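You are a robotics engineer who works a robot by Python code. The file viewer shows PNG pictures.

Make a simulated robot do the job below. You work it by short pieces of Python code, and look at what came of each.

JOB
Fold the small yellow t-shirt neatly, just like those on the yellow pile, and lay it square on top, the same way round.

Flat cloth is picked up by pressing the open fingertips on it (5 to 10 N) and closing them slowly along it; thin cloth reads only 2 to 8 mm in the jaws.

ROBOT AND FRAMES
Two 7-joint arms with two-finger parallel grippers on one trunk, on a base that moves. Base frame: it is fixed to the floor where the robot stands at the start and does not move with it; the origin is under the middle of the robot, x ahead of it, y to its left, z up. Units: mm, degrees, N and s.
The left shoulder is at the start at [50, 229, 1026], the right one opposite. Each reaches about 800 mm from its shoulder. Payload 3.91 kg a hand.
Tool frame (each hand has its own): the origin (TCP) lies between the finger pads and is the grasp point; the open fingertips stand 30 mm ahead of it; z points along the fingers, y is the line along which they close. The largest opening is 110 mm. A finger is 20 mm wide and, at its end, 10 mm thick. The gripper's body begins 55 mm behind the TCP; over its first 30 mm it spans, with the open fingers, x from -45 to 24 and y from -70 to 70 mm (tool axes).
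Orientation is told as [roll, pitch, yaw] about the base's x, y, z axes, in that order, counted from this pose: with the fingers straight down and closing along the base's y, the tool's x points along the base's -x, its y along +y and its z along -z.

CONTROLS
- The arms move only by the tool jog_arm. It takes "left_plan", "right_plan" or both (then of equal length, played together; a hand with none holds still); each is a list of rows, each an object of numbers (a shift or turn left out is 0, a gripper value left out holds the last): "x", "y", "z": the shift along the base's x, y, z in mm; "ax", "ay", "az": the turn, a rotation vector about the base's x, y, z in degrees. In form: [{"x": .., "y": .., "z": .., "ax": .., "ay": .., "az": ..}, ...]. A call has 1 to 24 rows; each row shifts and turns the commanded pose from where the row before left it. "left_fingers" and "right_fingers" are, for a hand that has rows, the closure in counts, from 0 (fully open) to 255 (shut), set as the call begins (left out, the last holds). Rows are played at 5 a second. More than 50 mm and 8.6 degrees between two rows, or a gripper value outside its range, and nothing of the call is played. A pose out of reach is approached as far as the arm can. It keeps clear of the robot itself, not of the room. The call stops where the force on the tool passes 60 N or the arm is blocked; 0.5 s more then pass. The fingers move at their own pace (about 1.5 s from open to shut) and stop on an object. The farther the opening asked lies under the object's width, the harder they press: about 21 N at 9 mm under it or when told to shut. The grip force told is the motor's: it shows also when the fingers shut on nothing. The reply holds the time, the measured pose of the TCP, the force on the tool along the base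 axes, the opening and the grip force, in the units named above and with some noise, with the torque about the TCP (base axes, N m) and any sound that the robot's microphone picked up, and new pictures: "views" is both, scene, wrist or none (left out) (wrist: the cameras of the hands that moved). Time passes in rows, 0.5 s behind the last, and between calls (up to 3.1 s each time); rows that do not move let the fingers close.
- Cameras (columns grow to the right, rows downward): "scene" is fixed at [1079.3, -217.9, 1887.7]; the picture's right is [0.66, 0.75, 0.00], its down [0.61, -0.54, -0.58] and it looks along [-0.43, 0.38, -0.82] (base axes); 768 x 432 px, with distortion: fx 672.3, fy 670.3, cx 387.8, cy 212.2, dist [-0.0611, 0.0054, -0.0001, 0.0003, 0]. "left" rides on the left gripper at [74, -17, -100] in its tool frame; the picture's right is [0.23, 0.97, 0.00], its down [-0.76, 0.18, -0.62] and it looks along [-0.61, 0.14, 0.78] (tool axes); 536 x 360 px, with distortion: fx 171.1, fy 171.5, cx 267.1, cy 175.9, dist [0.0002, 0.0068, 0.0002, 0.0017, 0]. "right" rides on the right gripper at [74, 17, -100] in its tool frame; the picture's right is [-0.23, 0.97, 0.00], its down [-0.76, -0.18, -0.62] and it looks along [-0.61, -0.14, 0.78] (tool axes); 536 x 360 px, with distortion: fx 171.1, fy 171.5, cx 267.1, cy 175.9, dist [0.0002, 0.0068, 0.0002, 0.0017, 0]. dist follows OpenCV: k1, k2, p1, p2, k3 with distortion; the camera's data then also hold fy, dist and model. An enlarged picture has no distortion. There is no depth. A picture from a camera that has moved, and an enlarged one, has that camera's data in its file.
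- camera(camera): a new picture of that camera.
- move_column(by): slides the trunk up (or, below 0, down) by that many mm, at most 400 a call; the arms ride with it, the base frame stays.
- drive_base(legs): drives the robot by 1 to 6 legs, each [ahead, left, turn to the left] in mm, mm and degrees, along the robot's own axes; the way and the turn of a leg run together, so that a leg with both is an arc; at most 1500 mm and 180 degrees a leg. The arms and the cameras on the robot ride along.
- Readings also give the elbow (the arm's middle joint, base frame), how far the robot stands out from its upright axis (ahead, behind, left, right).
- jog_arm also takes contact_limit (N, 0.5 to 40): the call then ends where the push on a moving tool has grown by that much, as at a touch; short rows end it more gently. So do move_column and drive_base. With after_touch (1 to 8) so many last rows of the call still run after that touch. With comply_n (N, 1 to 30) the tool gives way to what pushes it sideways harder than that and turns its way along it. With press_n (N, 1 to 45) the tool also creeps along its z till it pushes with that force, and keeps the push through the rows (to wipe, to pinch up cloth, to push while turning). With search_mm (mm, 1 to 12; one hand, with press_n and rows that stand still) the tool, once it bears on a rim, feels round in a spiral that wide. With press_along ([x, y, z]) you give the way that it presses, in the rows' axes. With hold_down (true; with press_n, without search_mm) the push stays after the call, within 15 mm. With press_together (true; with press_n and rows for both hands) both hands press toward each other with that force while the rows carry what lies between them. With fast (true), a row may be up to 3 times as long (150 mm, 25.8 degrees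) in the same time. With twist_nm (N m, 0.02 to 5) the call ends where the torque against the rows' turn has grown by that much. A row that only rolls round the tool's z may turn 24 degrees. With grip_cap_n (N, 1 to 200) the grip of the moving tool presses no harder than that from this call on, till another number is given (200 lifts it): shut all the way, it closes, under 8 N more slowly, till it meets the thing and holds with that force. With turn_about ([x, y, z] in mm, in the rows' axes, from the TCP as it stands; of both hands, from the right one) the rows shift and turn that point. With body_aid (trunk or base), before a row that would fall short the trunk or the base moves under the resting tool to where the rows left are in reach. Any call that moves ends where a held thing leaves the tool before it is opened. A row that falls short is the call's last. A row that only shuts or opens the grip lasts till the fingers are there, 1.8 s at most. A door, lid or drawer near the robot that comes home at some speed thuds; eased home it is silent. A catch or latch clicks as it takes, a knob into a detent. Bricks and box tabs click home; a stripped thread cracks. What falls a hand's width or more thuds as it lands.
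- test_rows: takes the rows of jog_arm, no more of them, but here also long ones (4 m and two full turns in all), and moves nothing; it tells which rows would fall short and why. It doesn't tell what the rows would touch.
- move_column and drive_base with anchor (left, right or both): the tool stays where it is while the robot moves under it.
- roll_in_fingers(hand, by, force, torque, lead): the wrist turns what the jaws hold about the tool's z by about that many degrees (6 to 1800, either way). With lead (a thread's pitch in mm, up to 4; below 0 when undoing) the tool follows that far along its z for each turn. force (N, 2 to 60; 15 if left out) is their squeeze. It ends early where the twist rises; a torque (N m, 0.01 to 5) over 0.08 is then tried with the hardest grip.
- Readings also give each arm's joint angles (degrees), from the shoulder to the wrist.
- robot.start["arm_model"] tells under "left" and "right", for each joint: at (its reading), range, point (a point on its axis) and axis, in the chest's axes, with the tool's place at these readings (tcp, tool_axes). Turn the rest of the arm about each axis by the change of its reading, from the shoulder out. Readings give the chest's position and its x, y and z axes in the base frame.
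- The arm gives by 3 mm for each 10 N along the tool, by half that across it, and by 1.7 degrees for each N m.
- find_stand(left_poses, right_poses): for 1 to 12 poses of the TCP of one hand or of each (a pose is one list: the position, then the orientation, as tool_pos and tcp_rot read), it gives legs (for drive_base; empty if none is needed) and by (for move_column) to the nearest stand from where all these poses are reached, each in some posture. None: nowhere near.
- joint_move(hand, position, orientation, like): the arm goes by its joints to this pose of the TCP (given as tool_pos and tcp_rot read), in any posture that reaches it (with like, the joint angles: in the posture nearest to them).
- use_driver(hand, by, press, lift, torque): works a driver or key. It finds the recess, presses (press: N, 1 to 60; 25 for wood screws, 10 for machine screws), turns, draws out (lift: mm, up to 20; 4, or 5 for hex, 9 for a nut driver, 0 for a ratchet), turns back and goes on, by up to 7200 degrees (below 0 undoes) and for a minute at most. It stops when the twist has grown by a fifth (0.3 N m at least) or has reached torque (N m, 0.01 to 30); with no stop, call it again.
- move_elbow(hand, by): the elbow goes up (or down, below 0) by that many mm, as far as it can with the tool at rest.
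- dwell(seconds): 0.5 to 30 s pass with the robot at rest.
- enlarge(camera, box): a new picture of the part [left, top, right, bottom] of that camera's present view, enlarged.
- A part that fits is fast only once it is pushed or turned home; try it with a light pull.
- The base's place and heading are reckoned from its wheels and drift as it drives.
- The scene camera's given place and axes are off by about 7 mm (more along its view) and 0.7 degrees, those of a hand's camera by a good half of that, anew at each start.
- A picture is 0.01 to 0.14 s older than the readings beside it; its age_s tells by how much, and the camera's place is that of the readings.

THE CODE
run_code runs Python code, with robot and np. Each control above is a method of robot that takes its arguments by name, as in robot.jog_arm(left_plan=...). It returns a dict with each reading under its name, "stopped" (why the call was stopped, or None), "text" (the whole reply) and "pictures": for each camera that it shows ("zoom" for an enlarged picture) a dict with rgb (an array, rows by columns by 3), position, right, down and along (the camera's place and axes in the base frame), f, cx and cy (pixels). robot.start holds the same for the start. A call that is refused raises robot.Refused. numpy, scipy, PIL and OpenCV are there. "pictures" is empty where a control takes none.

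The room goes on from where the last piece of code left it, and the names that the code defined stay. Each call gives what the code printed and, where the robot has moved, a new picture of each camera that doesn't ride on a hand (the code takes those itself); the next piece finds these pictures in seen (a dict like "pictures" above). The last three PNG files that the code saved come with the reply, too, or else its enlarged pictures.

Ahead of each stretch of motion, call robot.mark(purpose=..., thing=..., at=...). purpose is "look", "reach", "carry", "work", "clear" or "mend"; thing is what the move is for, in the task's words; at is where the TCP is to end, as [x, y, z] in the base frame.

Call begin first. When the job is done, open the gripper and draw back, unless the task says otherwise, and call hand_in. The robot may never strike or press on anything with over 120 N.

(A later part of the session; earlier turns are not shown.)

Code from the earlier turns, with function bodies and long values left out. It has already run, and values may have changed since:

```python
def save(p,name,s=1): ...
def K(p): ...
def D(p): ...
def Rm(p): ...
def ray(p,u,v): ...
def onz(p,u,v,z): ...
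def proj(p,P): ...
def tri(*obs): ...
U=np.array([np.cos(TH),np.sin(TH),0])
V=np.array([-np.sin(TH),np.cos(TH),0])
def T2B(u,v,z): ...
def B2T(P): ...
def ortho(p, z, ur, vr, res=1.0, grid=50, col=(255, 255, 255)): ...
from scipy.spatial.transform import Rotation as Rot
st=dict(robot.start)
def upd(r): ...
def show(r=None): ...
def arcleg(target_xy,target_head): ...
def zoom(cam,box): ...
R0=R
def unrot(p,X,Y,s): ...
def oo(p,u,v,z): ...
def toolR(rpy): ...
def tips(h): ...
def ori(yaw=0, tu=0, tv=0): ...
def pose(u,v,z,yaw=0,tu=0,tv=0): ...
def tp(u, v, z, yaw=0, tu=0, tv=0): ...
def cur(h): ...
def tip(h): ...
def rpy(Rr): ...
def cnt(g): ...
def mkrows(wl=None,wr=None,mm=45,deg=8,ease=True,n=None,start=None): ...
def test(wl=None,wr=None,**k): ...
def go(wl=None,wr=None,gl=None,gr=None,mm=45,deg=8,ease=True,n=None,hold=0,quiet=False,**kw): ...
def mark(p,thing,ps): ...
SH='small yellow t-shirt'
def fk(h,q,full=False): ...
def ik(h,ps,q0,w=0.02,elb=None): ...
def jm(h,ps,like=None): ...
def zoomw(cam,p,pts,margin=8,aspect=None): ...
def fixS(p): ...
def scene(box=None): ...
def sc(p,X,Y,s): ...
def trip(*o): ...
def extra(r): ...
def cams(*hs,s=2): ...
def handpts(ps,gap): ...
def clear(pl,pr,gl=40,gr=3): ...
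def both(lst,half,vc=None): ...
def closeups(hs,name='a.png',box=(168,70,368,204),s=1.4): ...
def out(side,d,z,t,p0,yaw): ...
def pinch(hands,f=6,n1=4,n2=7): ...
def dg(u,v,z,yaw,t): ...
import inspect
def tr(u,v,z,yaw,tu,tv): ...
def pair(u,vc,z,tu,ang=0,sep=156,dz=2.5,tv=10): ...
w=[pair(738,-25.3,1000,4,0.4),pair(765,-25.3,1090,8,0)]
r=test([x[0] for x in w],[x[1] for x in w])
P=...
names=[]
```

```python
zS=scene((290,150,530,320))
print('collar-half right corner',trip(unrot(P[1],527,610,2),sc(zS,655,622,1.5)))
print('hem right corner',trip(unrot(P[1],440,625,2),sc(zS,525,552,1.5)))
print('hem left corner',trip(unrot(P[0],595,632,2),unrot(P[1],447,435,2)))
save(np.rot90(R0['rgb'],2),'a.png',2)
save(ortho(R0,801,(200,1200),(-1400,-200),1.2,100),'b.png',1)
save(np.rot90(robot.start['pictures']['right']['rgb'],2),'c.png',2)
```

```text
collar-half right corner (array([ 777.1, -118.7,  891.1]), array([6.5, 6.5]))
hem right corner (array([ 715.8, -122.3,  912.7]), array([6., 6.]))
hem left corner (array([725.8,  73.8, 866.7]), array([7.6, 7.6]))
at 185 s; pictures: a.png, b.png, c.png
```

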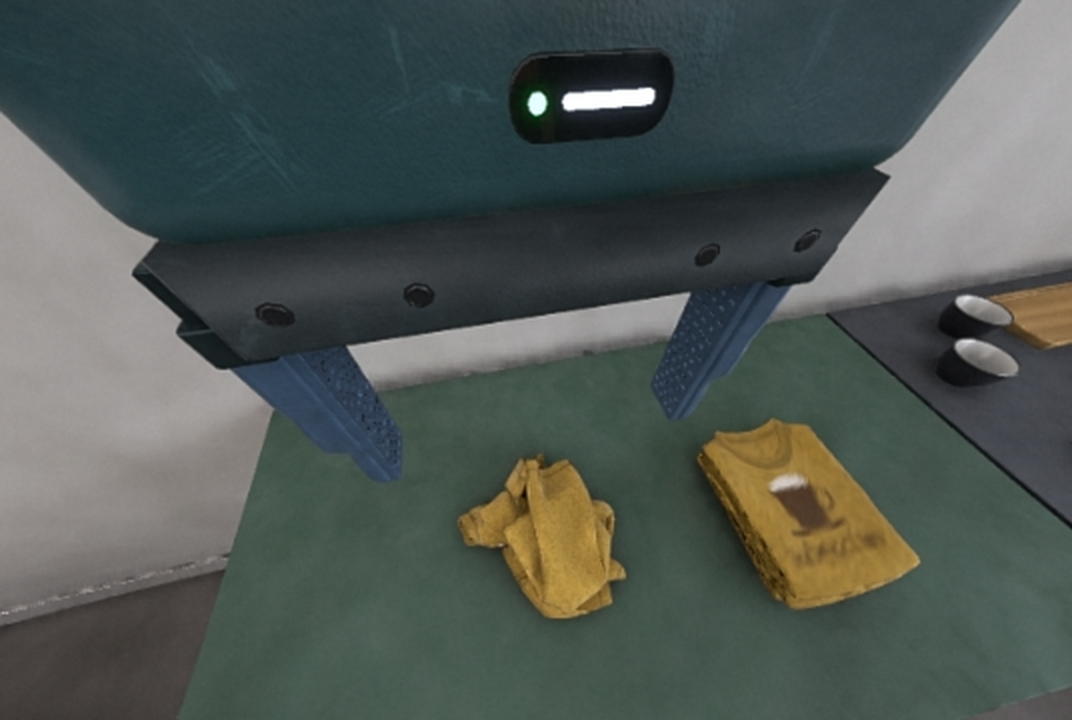

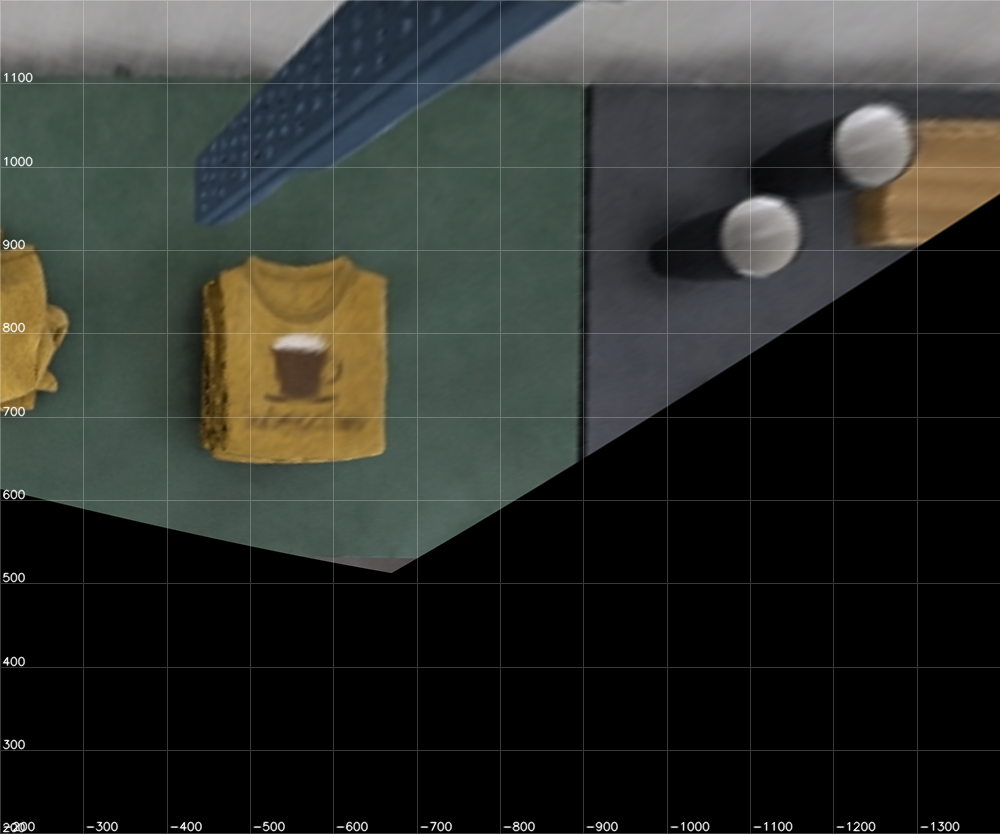

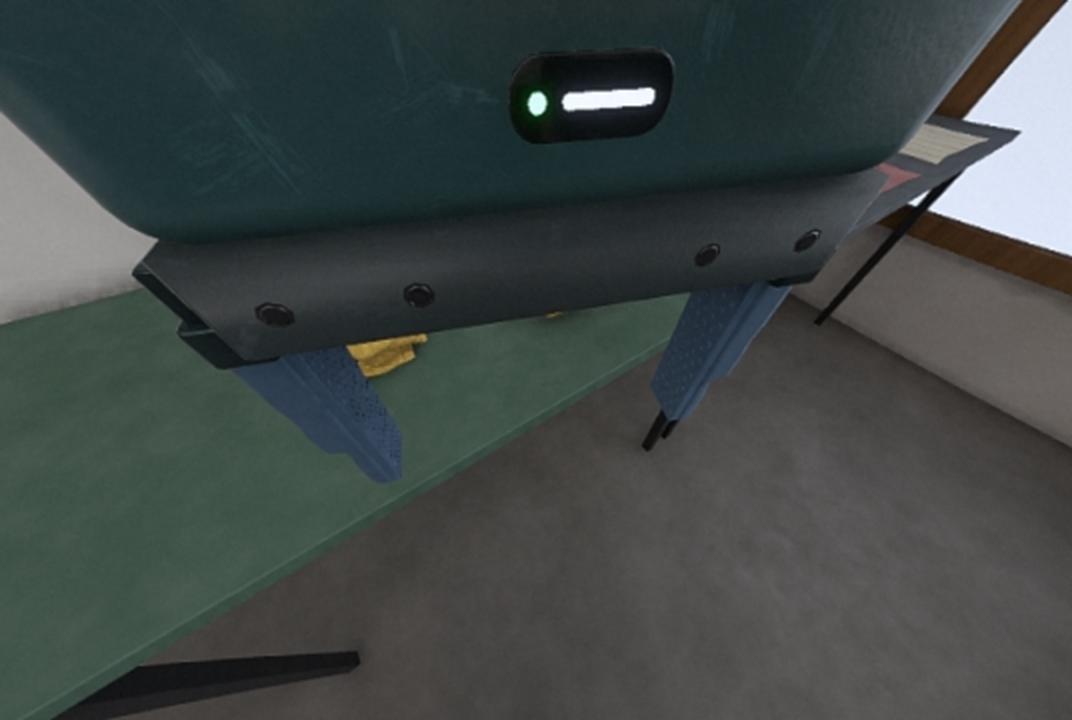

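```python
x,y,h=st['robot x, y, heading'];print(B2T(np.array([x,y,0])))
tg=T2B(256,-520,0)[:2]
leg=arcleg(tg,h);print(leg)
d=np.r_[tg-[x,y],0]
robot.mark(purpose='carry',thing=SH,at=[round(float(t),1) for t in cur('right')[0]+d])
r=upd(robot.drive_base(legs=[leg]));show(r);print(st['robot x, y, heading'],tip('left'),tip('right'))
P=cams('left','right')
a=ortho(P[0],842,(580,950),(-350,-700)[::-1],0.6)
b=ortho(P[1],842,(580,950),(-350,-700)[::-1],0.6)
save(np.hstack([a,b]),'a.png',1)
```

```text
[296.45510206 -72.11367738   0.        ]
[-38.89144056377926, -448.02480860468245, 0.0]
stopped: None t 189.4 {}
left T [ 722.4 -393.  1119.5] rot [7.8, -9.7, -70.3] F [0.2, -0.6, -0.3] gap 5.8 gf 20.9 elb [ 565. -120. 1183.] q [  90.   38.  -66.  102.   93. -102.  -26.]
right T [ 722.2 -560.4 1117.2] rot [-8.2, -10.3, 112.6] F [-0.3, 0.5, -0.3] gap 5.2 gf 21.0 elb [ 594. -863. 1213.] q [ 97.  24. -75.  95.  93. -94. -18.]
[432.2, -392.1, 21.1] [ 726.29827633 -398.16954744 1090.2024925 ] [ 726.31883668 -555.00182428 1087.98521927]
at 190 s; pictures: scene, l.png, r.png, a.png
```

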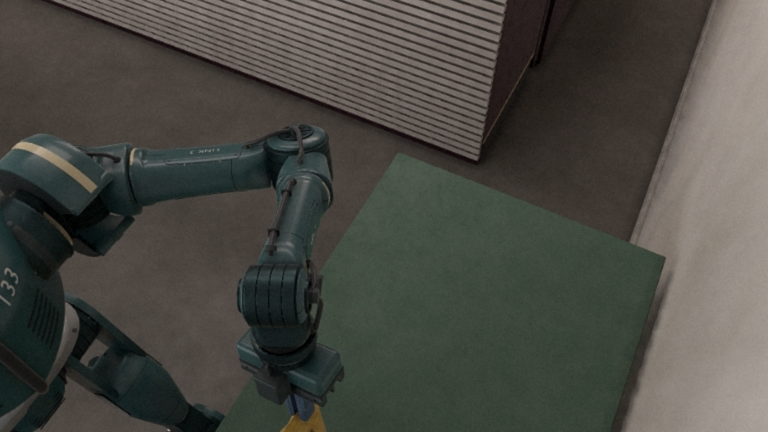

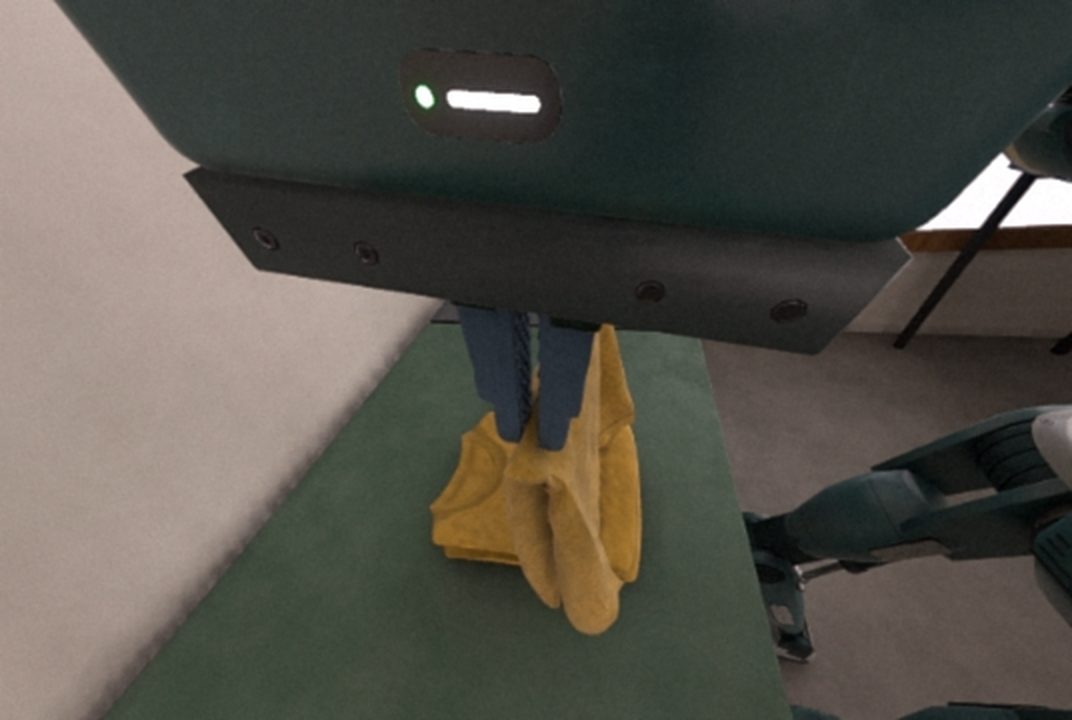

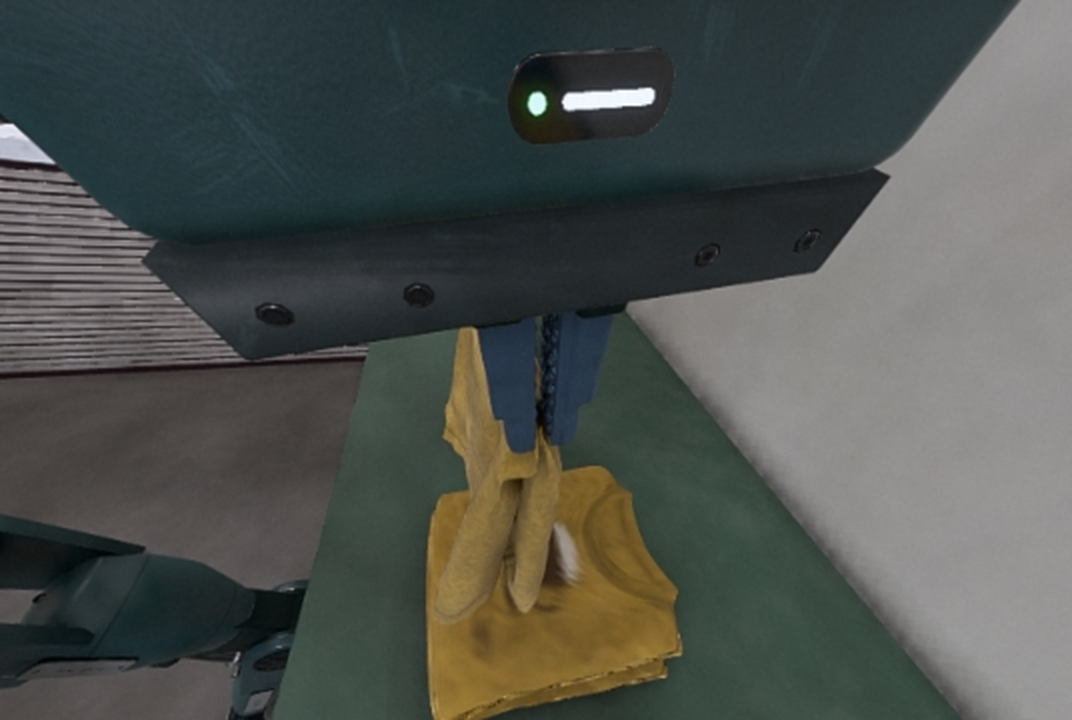

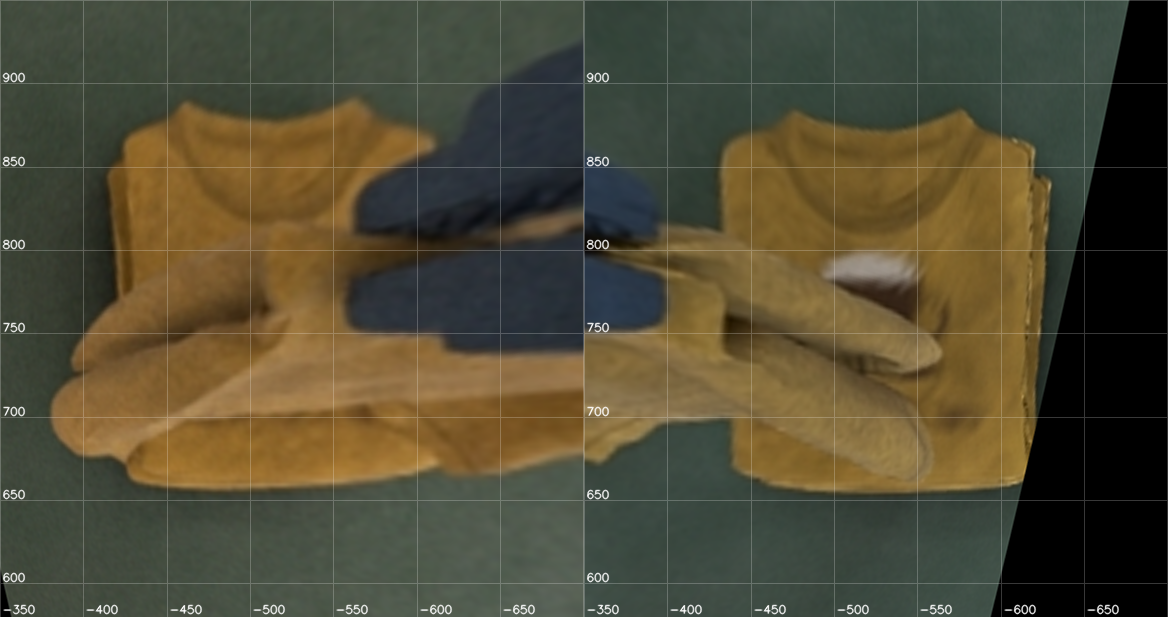

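```python
VC=-517.5
PILE0=[dict(p) for p in P]
path=[(820,-505,1088,12),(905,VC,1070,15),(890,VC,1045,18),(850,VC,1030,24),(800,VC,985,34),(750,VC,935,44),(705,VC,890,54),(668,VC,865,60),(635,VC,884,60)]
w=[pair(*p,ang=0.3) for p in path]
r=test([x[0] for x in w],[x[1] for x in w])
if 'every row' in r['text']:
    mark('carry',SH,w[1][1])
    go([x[0] for x in w[:2]],[x[1] for x in w[:2]],mm=20)
    P=cams('left','right')
    zz=[zoom('left',(170,10,370,170)),zoom('right',(170,10,370,170))];save(np.hstack([np.rot90(z['rgb'],2) for z in zz]),'a.png',1.4)
```

```text
14 rows: every row is in reach
["left joints allow a turn about the tool's z of: [120.0, -230.0]", "right joints allow a turn about the tool's z of: [220.0, -120.0]"]
stopped: None t 192.5 {}
left T [ 896.9 -434.8 1099.3] rot [15.0, -9.6, -71.0] F [0.0, -0.2, -0.6] gap 5.7 gf 21.4 elb [ 613. -238. 1192.] q [ 92.  15. -70.  54.  78. -90. -52.]
right T [ 897.4 -600.8 1096.8] rot [-15.1, -9.6, 114.4] F [0.2, 0.3, -0.3] gap 5.1 gf 21.2 elb [ 610. -802. 1207.] q [ 96.  12. -78.  52.  85. -86. -53.]
at 195 s; pictures: scene, l.png, r.png, a.png
```

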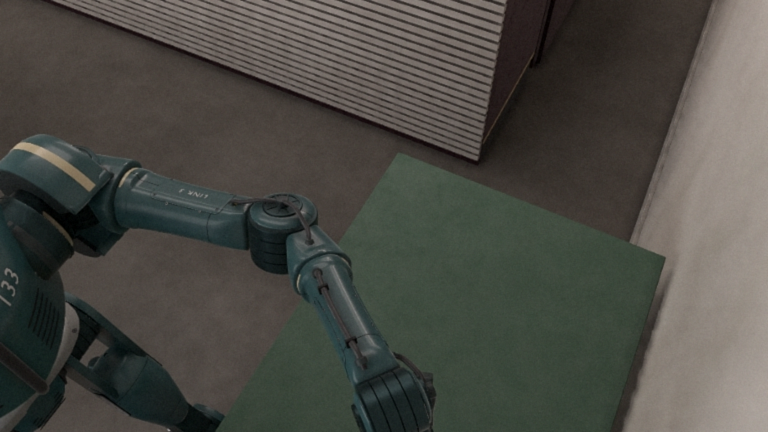

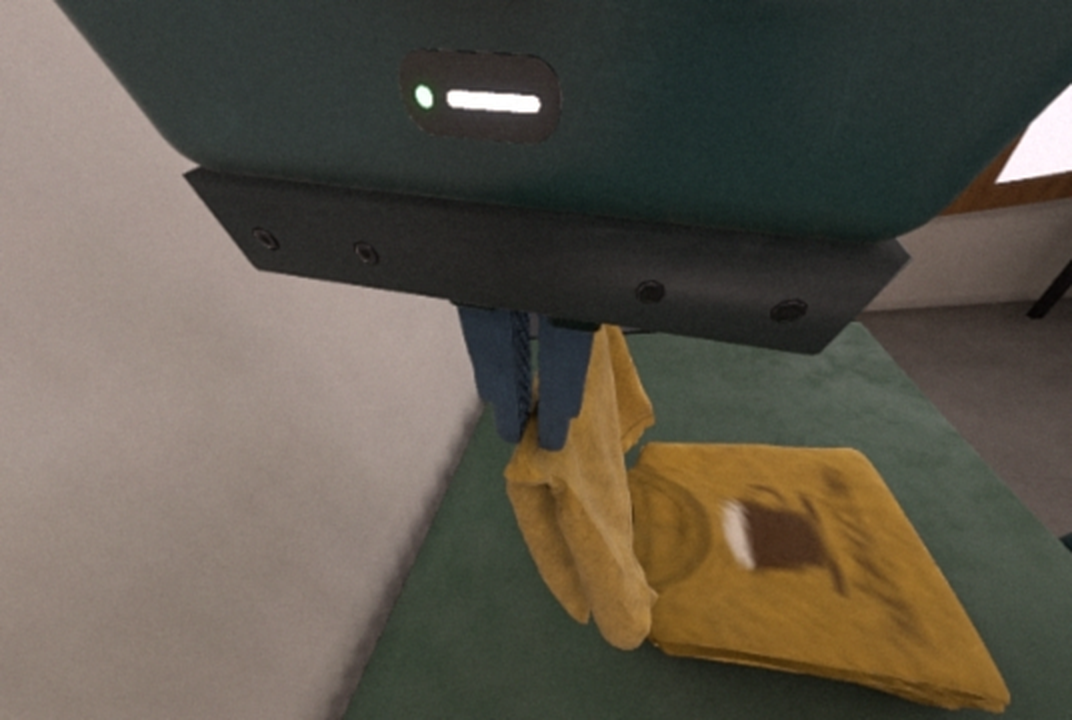

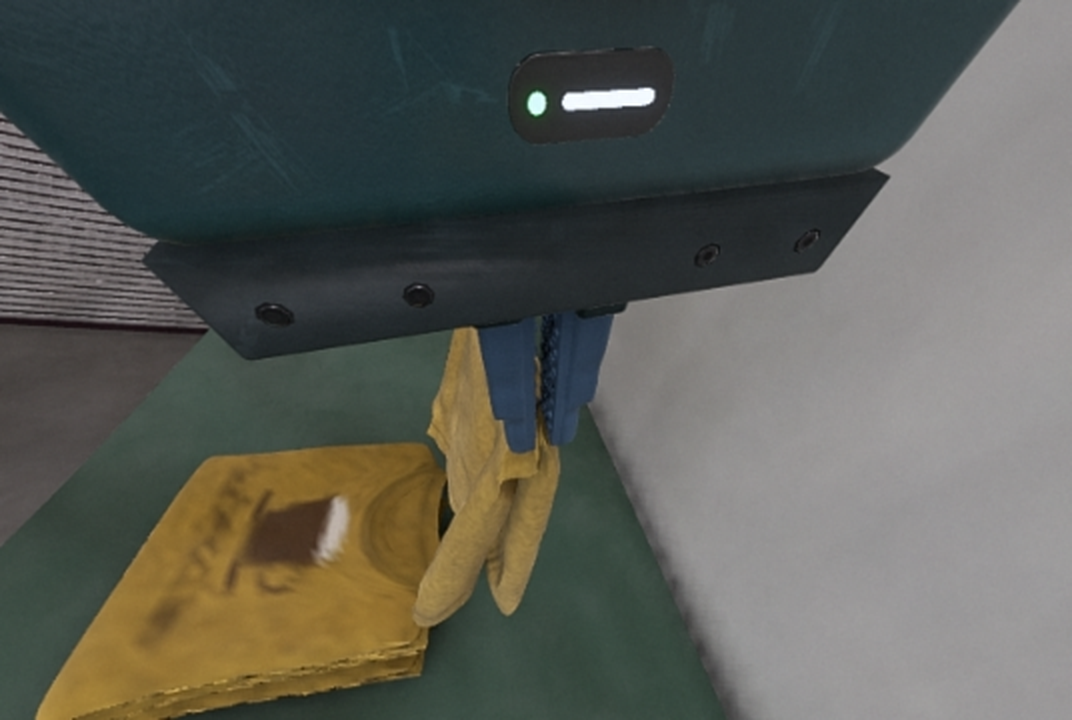

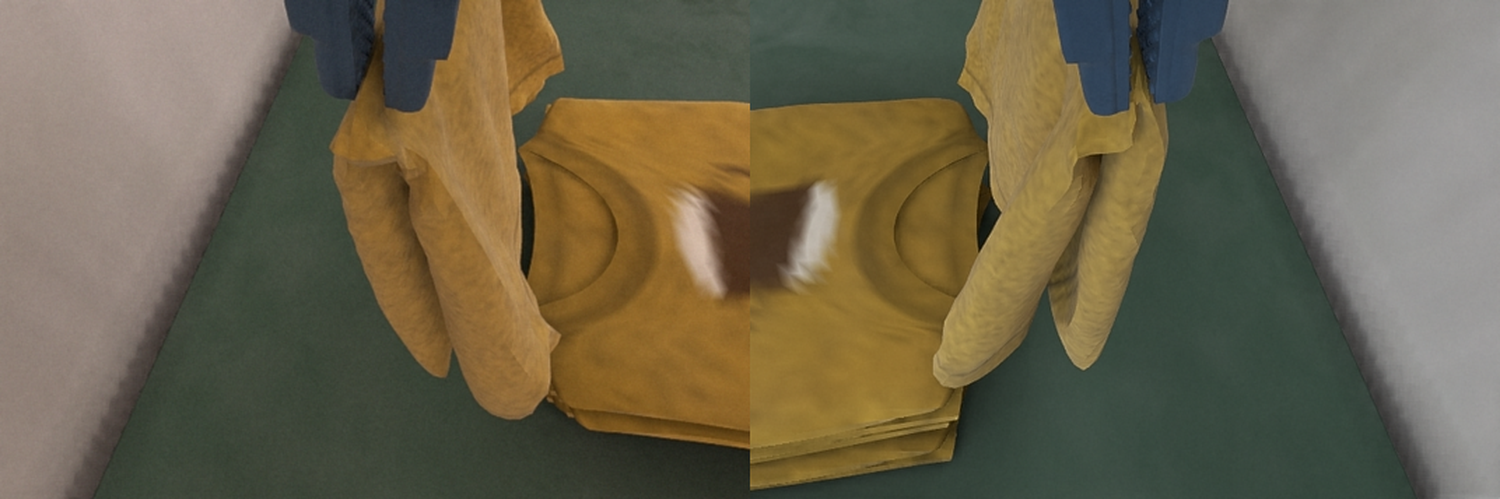

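```python
PILE1=[dict(p) for p in P]
a=ortho(P[0],842,(600,960),(-680,-360),0.55)
b=ortho(P[1],842,(600,960),(-680,-360),0.55)
save(np.hstack([a,b]),'a.png',1)
print('R shoulder corner (right cam)',trip(unrot(PILE0[1],679,634,2),unrot(P[1],424,634,2)))
print('R near corner',trip(unrot(PILE0[1],433,716,2),unrot(P[1],40,712,2)))
print('L near corner (right cam)',trip(unrot(PILE0[1],440,497,2),unrot(P[1],205,460,2)))
print('L near corner (left cam)',trip(unrot(PILE0[0],636,578,2),unrot(P[0],1007,698,2)))
print('hem left corner',trip(unrot(P[0],656,596,2),unrot(P[1],429,431,2)))
print('hem right corner',trip(unrot(P[0],653,421,2),unrot(P[1],418,618,2)))
for p in P: print(B2T(np.array(p['position'])).round())
```

```text
R shoulder corner (right cam) (array([ 861.9, -611.1,  850.5]), array([2.7, 2.7]))
R near corner (array([ 662.1, -610.1,  848.8]), array([2.1, 2.1]))
L near corner (right cam) (array([ 669.1, -450.2,  855.5]), array([0.2, 0.2]))
L near corner (left cam) (array([ 660.4, -435.1,  838.2]), array([3.4, 3.4]))
hem left corner (array([ 858.3, -442.4,  876.1]), array([3.4, 3.4]))
hem right corner (array([ 855.2, -610.7,  878.4]), array([1.6, 1.6]))
[ 858. -345. 1179.]
[ 858. -692. 1175.]
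at 195 s; pictures: a.png
```

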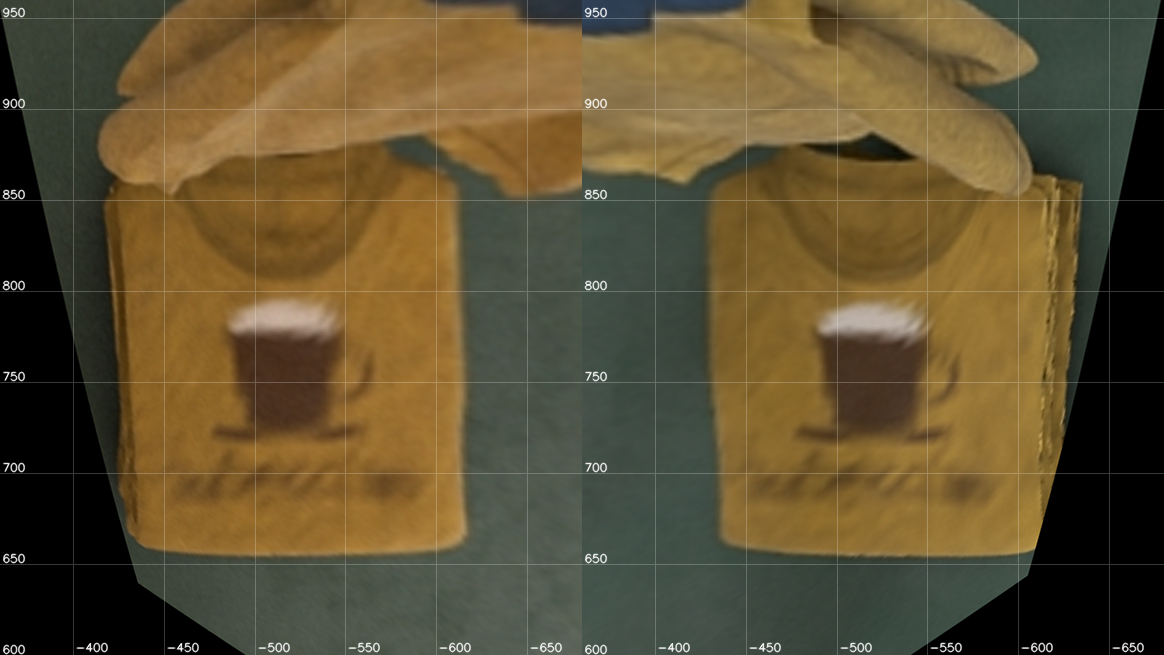

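```python
VC=-520
path=[(916,VC,1052,17),(908,VC,1036,20),(860,VC,1024,26),(825,VC,1004,31)]
w=[pair(*p,ang=0.5) for p in path]
r=test([x[0] for x in w],[x[1] for x in w],mm=14)
if 'every row' in r['text']:
    mark('carry',SH,pair(668,VC,868,60)[1])
    go([x[0] for x in w],[x[1] for x in w],mm=14)
    P=cams('left','right')
    zz=[zoom('left',(170,0,410,180)),zoom('right',(130,0,370,180))];save(np.hstack([np.rot90(z['rgb'],2) for z in zz]),'a.png',1.4)
```

```text
11 rows: every row is in reach
["left joints allow a turn about the tool's z of: [150.0, -250.0]", "right joints allow a turn about the tool's z of: [250.0, -150.0]"]
stopped: None t 197.7 {}
left T [ 808.5 -437.2 1031.2] rot [31.7, -8.5, -73.5] F [0.5, -0.2, -0.3] gap 5.5 gf 20.7 elb [ 576. -142. 1138.] q [ 82.  34. -76. 101.  61. -79. -26.]
right T [ 811.1 -603.8 1028.5] rot [-31.3, -8.7, 116.9] F [-0.4, 0.3, -0.3] gap 5.0 gf 21.0 elb [ 578. -904. 1163.] q [ 88.  32. -84.  99.  65. -73. -24.]
at 201 s; pictures: scene, l.png, r.png, a.png
```

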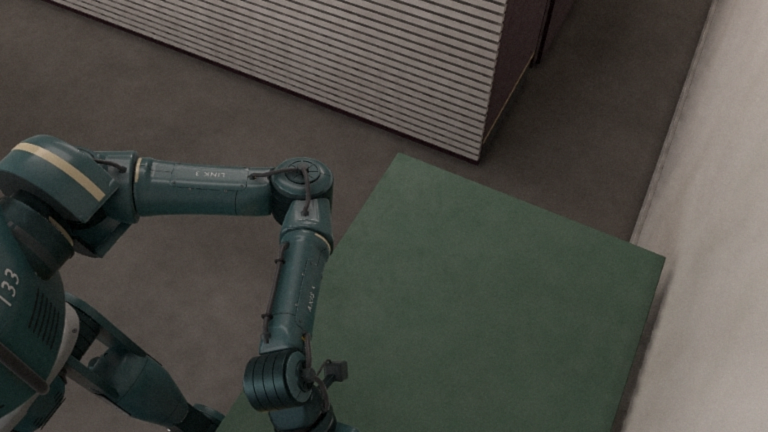

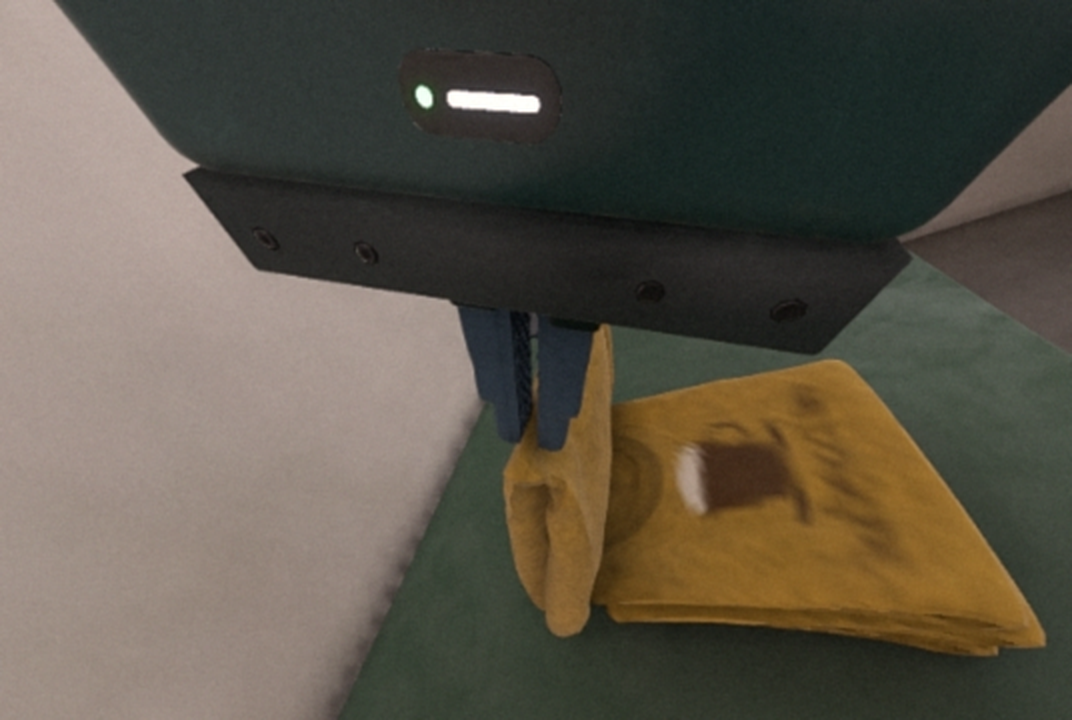

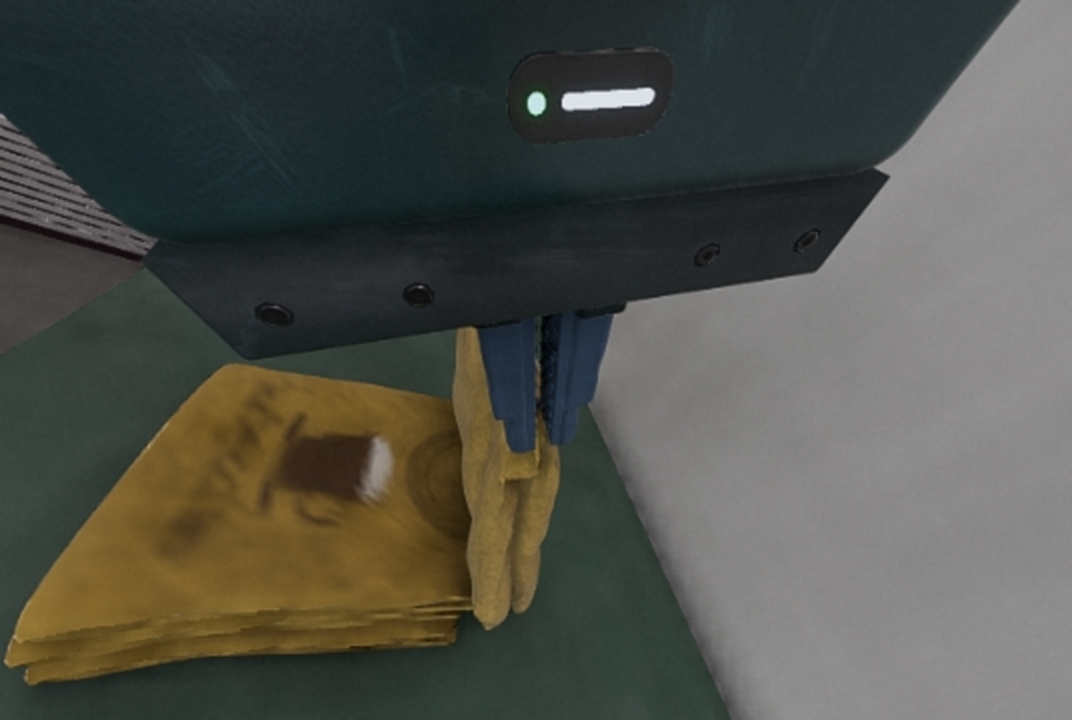

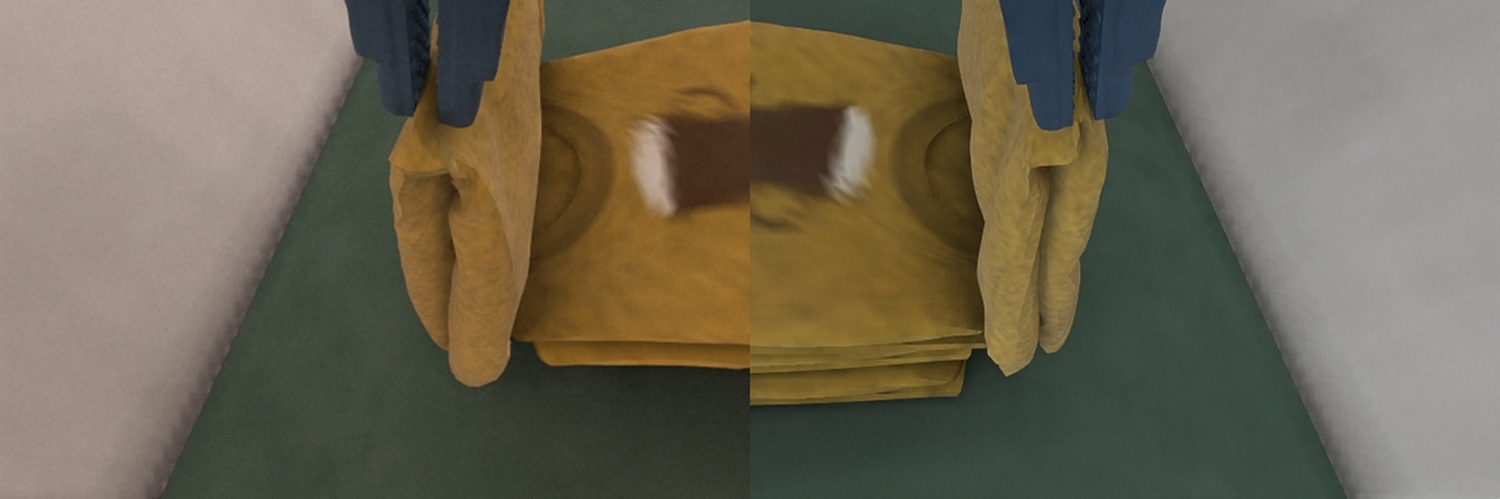

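```python
path=[(770,VC,988,40),(722,VC,952,50)]
w=[pair(*p,ang=0.5) for p in path]
r=test([x[0] for x in w],[x[1] for x in w],mm=14)
if 'every row' in r['text']:
    go([x[0] for x in w],[x[1] for x in w],mm=14)
    P=cams('left','right')
    zz=[zoom('left',(130,0,400,200)),zoom('right',(140,0,410,200))];save(np.hstack([np.rot90(z['rgb'],2) for z in zz]),'a.png',1.4)
```

```text
11 rows: every row is in reach
["left joints allow a turn about the tool's z of: [220.0, -240.0]", "right joints allow a turn about the tool's z of: [240.0, -230.0]"]
stopped: None t 203.7 {}
left T [ 698.5 -436.7  972.3] rot [50.0, -6.5, -75.8] F [0.3, -0.3, -0.3] gap 5.2 gf 20.8 elb [ 538. -104. 1088.] q [ 69.  42. -87. 133.  22. -82.  -1.]
right T [ 699.7 -602.6  970. ] rot [-50.5, -6.4, 119.3] F [-0.2, 0.5, -0.5] gap 4.8 gf 20.8 elb [ 550. -936. 1113.] q [ 76.  39. -95. 131.  22. -80.   4.]
at 204 s; pictures: scene, l.png, r.png, a.png
```

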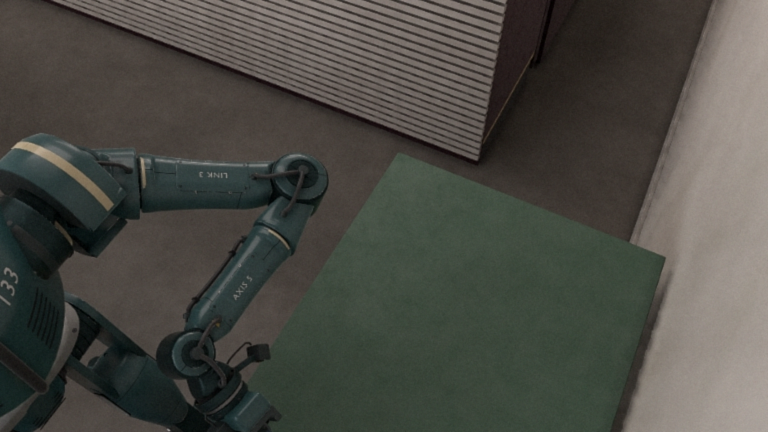

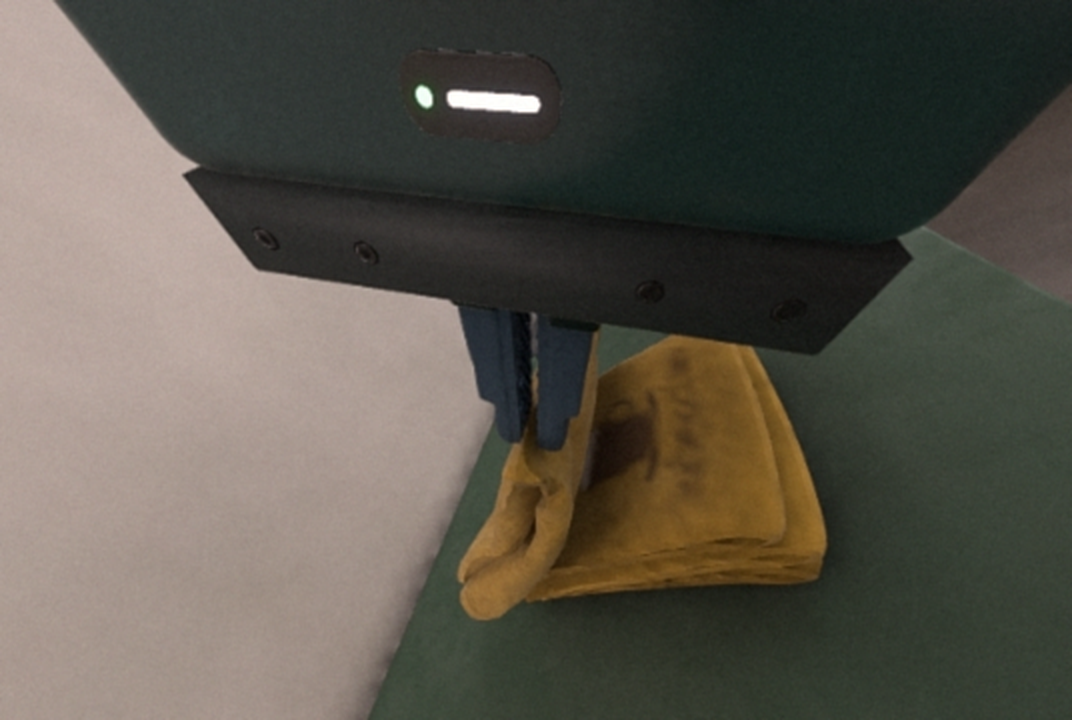

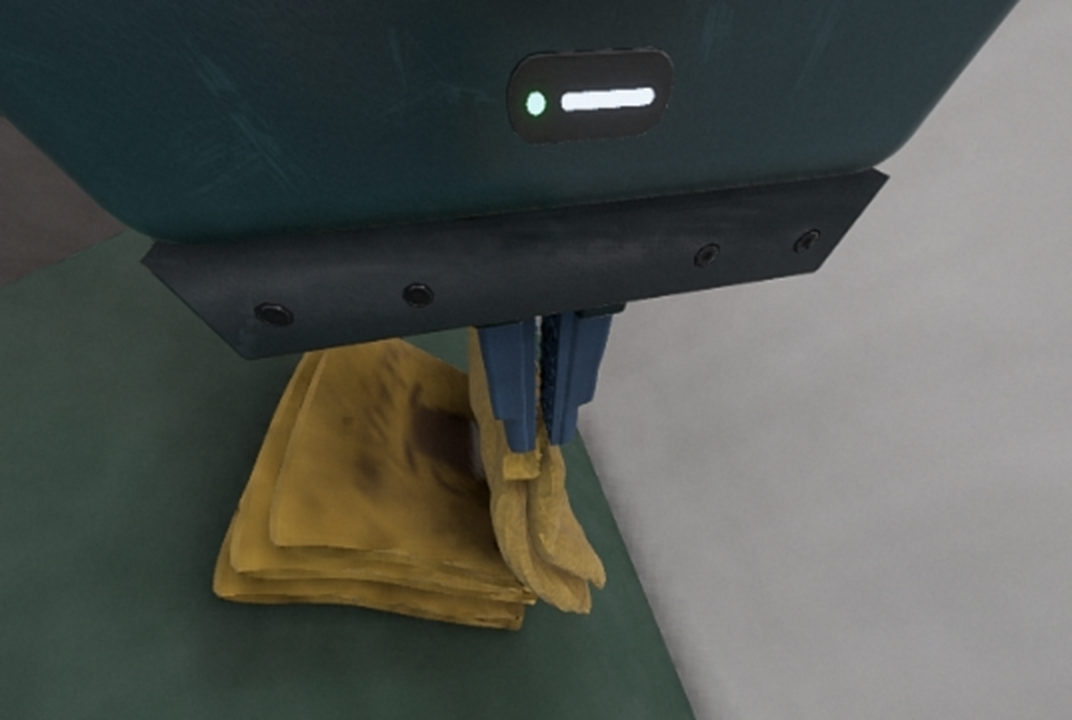

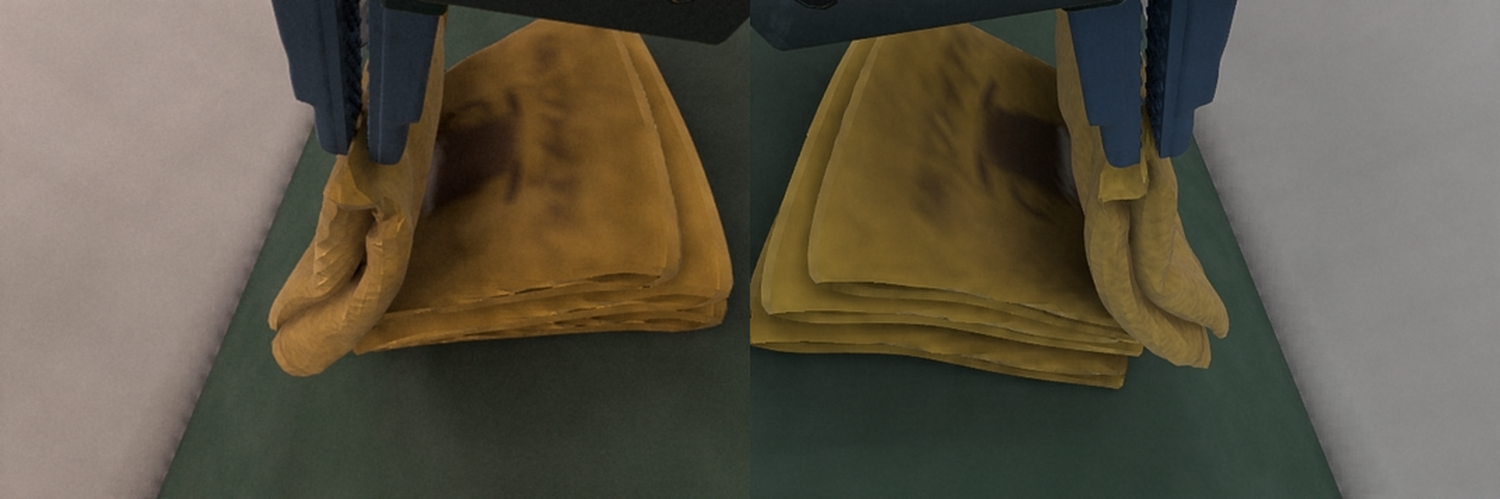

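```python
for p in P: print(B2T(np.array(p['position'])).round())
a=ortho(P[0],846,(600,960),(-680,-360),0.55)
b=ortho(P[1],846,(600,960),(-680,-360),0.55)
save(np.hstack([a,b]),'a.png',1)
a=ortho(PILE1[0],846,(600,960),(-680,-360),0.55)
b=ortho(PILE1[1],846,(600,960),(-680,-360),0.55)
save(np.hstack([a,b]),'b.png',1)
```

```text
[ 622. -348. 1015.]
[ 623. -694. 1012.]
at 204 s; pictures: a.png, b.png
```

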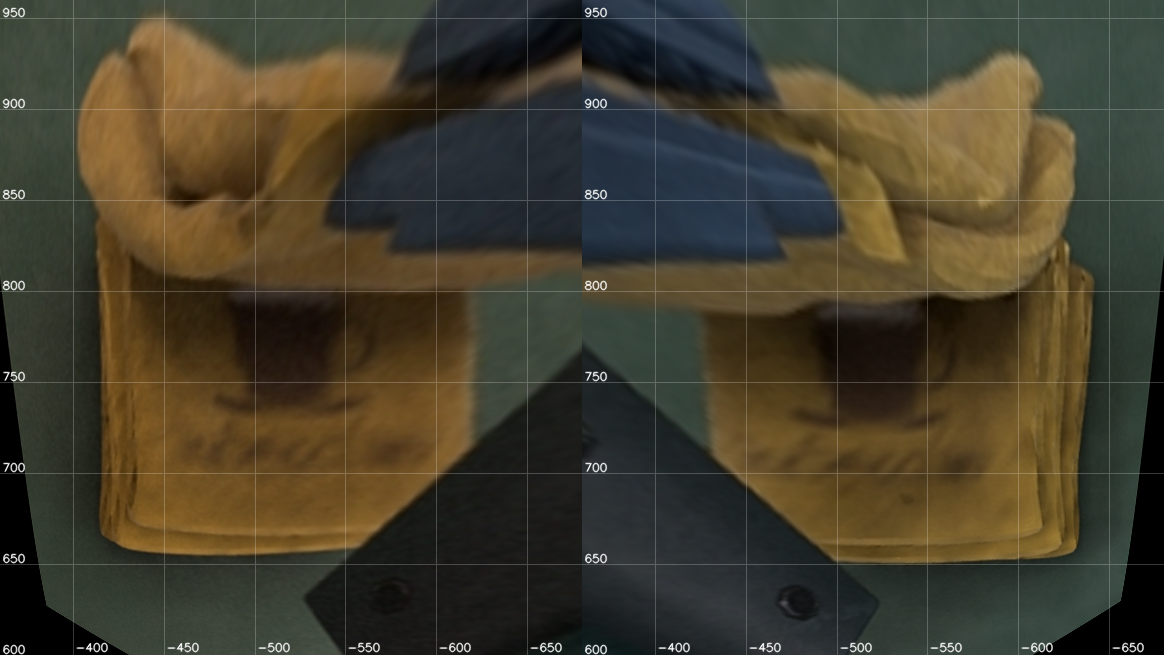

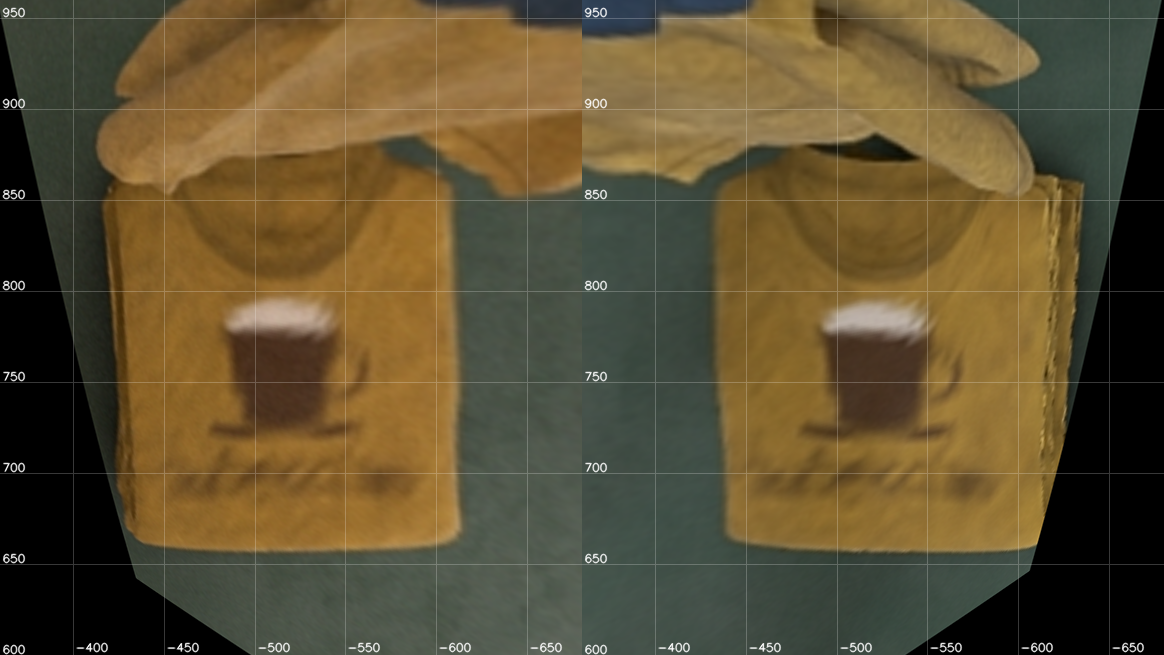

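```python
path=[(690,VC,917,56),(666,VC,878,60)]
w=[pair(*p,ang=0.5) for p in path]
r=test([x[0] for x in w],[x[1] for x in w],mm=12)
if 'every row' in r['text']:
    go([x[0] for x in w],[x[1] for x in w],mm=12)
    P=cams('left','right')
    zz=[zoom('left',(150,0,420,200)),zoom('right',(120,0,390,200))];save(np.hstack([np.rot90(z['rgb'],2) for z in zz]),'a.png',1.4)
```

```text
10 rows: every row is in reach
["left joints allow a turn about the tool's z of: [230.0, -220.0]", "right joints allow a turn about the tool's z of: [220.0, -230.0]"]
stopped: None t 206.8 {}
left T [ 639.9 -437.   893.7] rot [60.8, -5.2, -76.9] F [0.5, -0.2, 0.2] gap 5.1 gf 21.0 elb [ 508. -109. 1026.] q [  54.   41. -102.  134.  -16.  -86.    9.]
right T [ 641.4 -604.1  892.1] rot [-60.3, -5.0, 120.7] F [-0.3, 0.6, -0.3] gap 4.7 gf 21.2 elb [ 528. -930. 1047.] q [  62.   38. -109.  133.  -12.  -86.   14.]
at 207 s; pictures: scene, l.png, r.png, a.png
```

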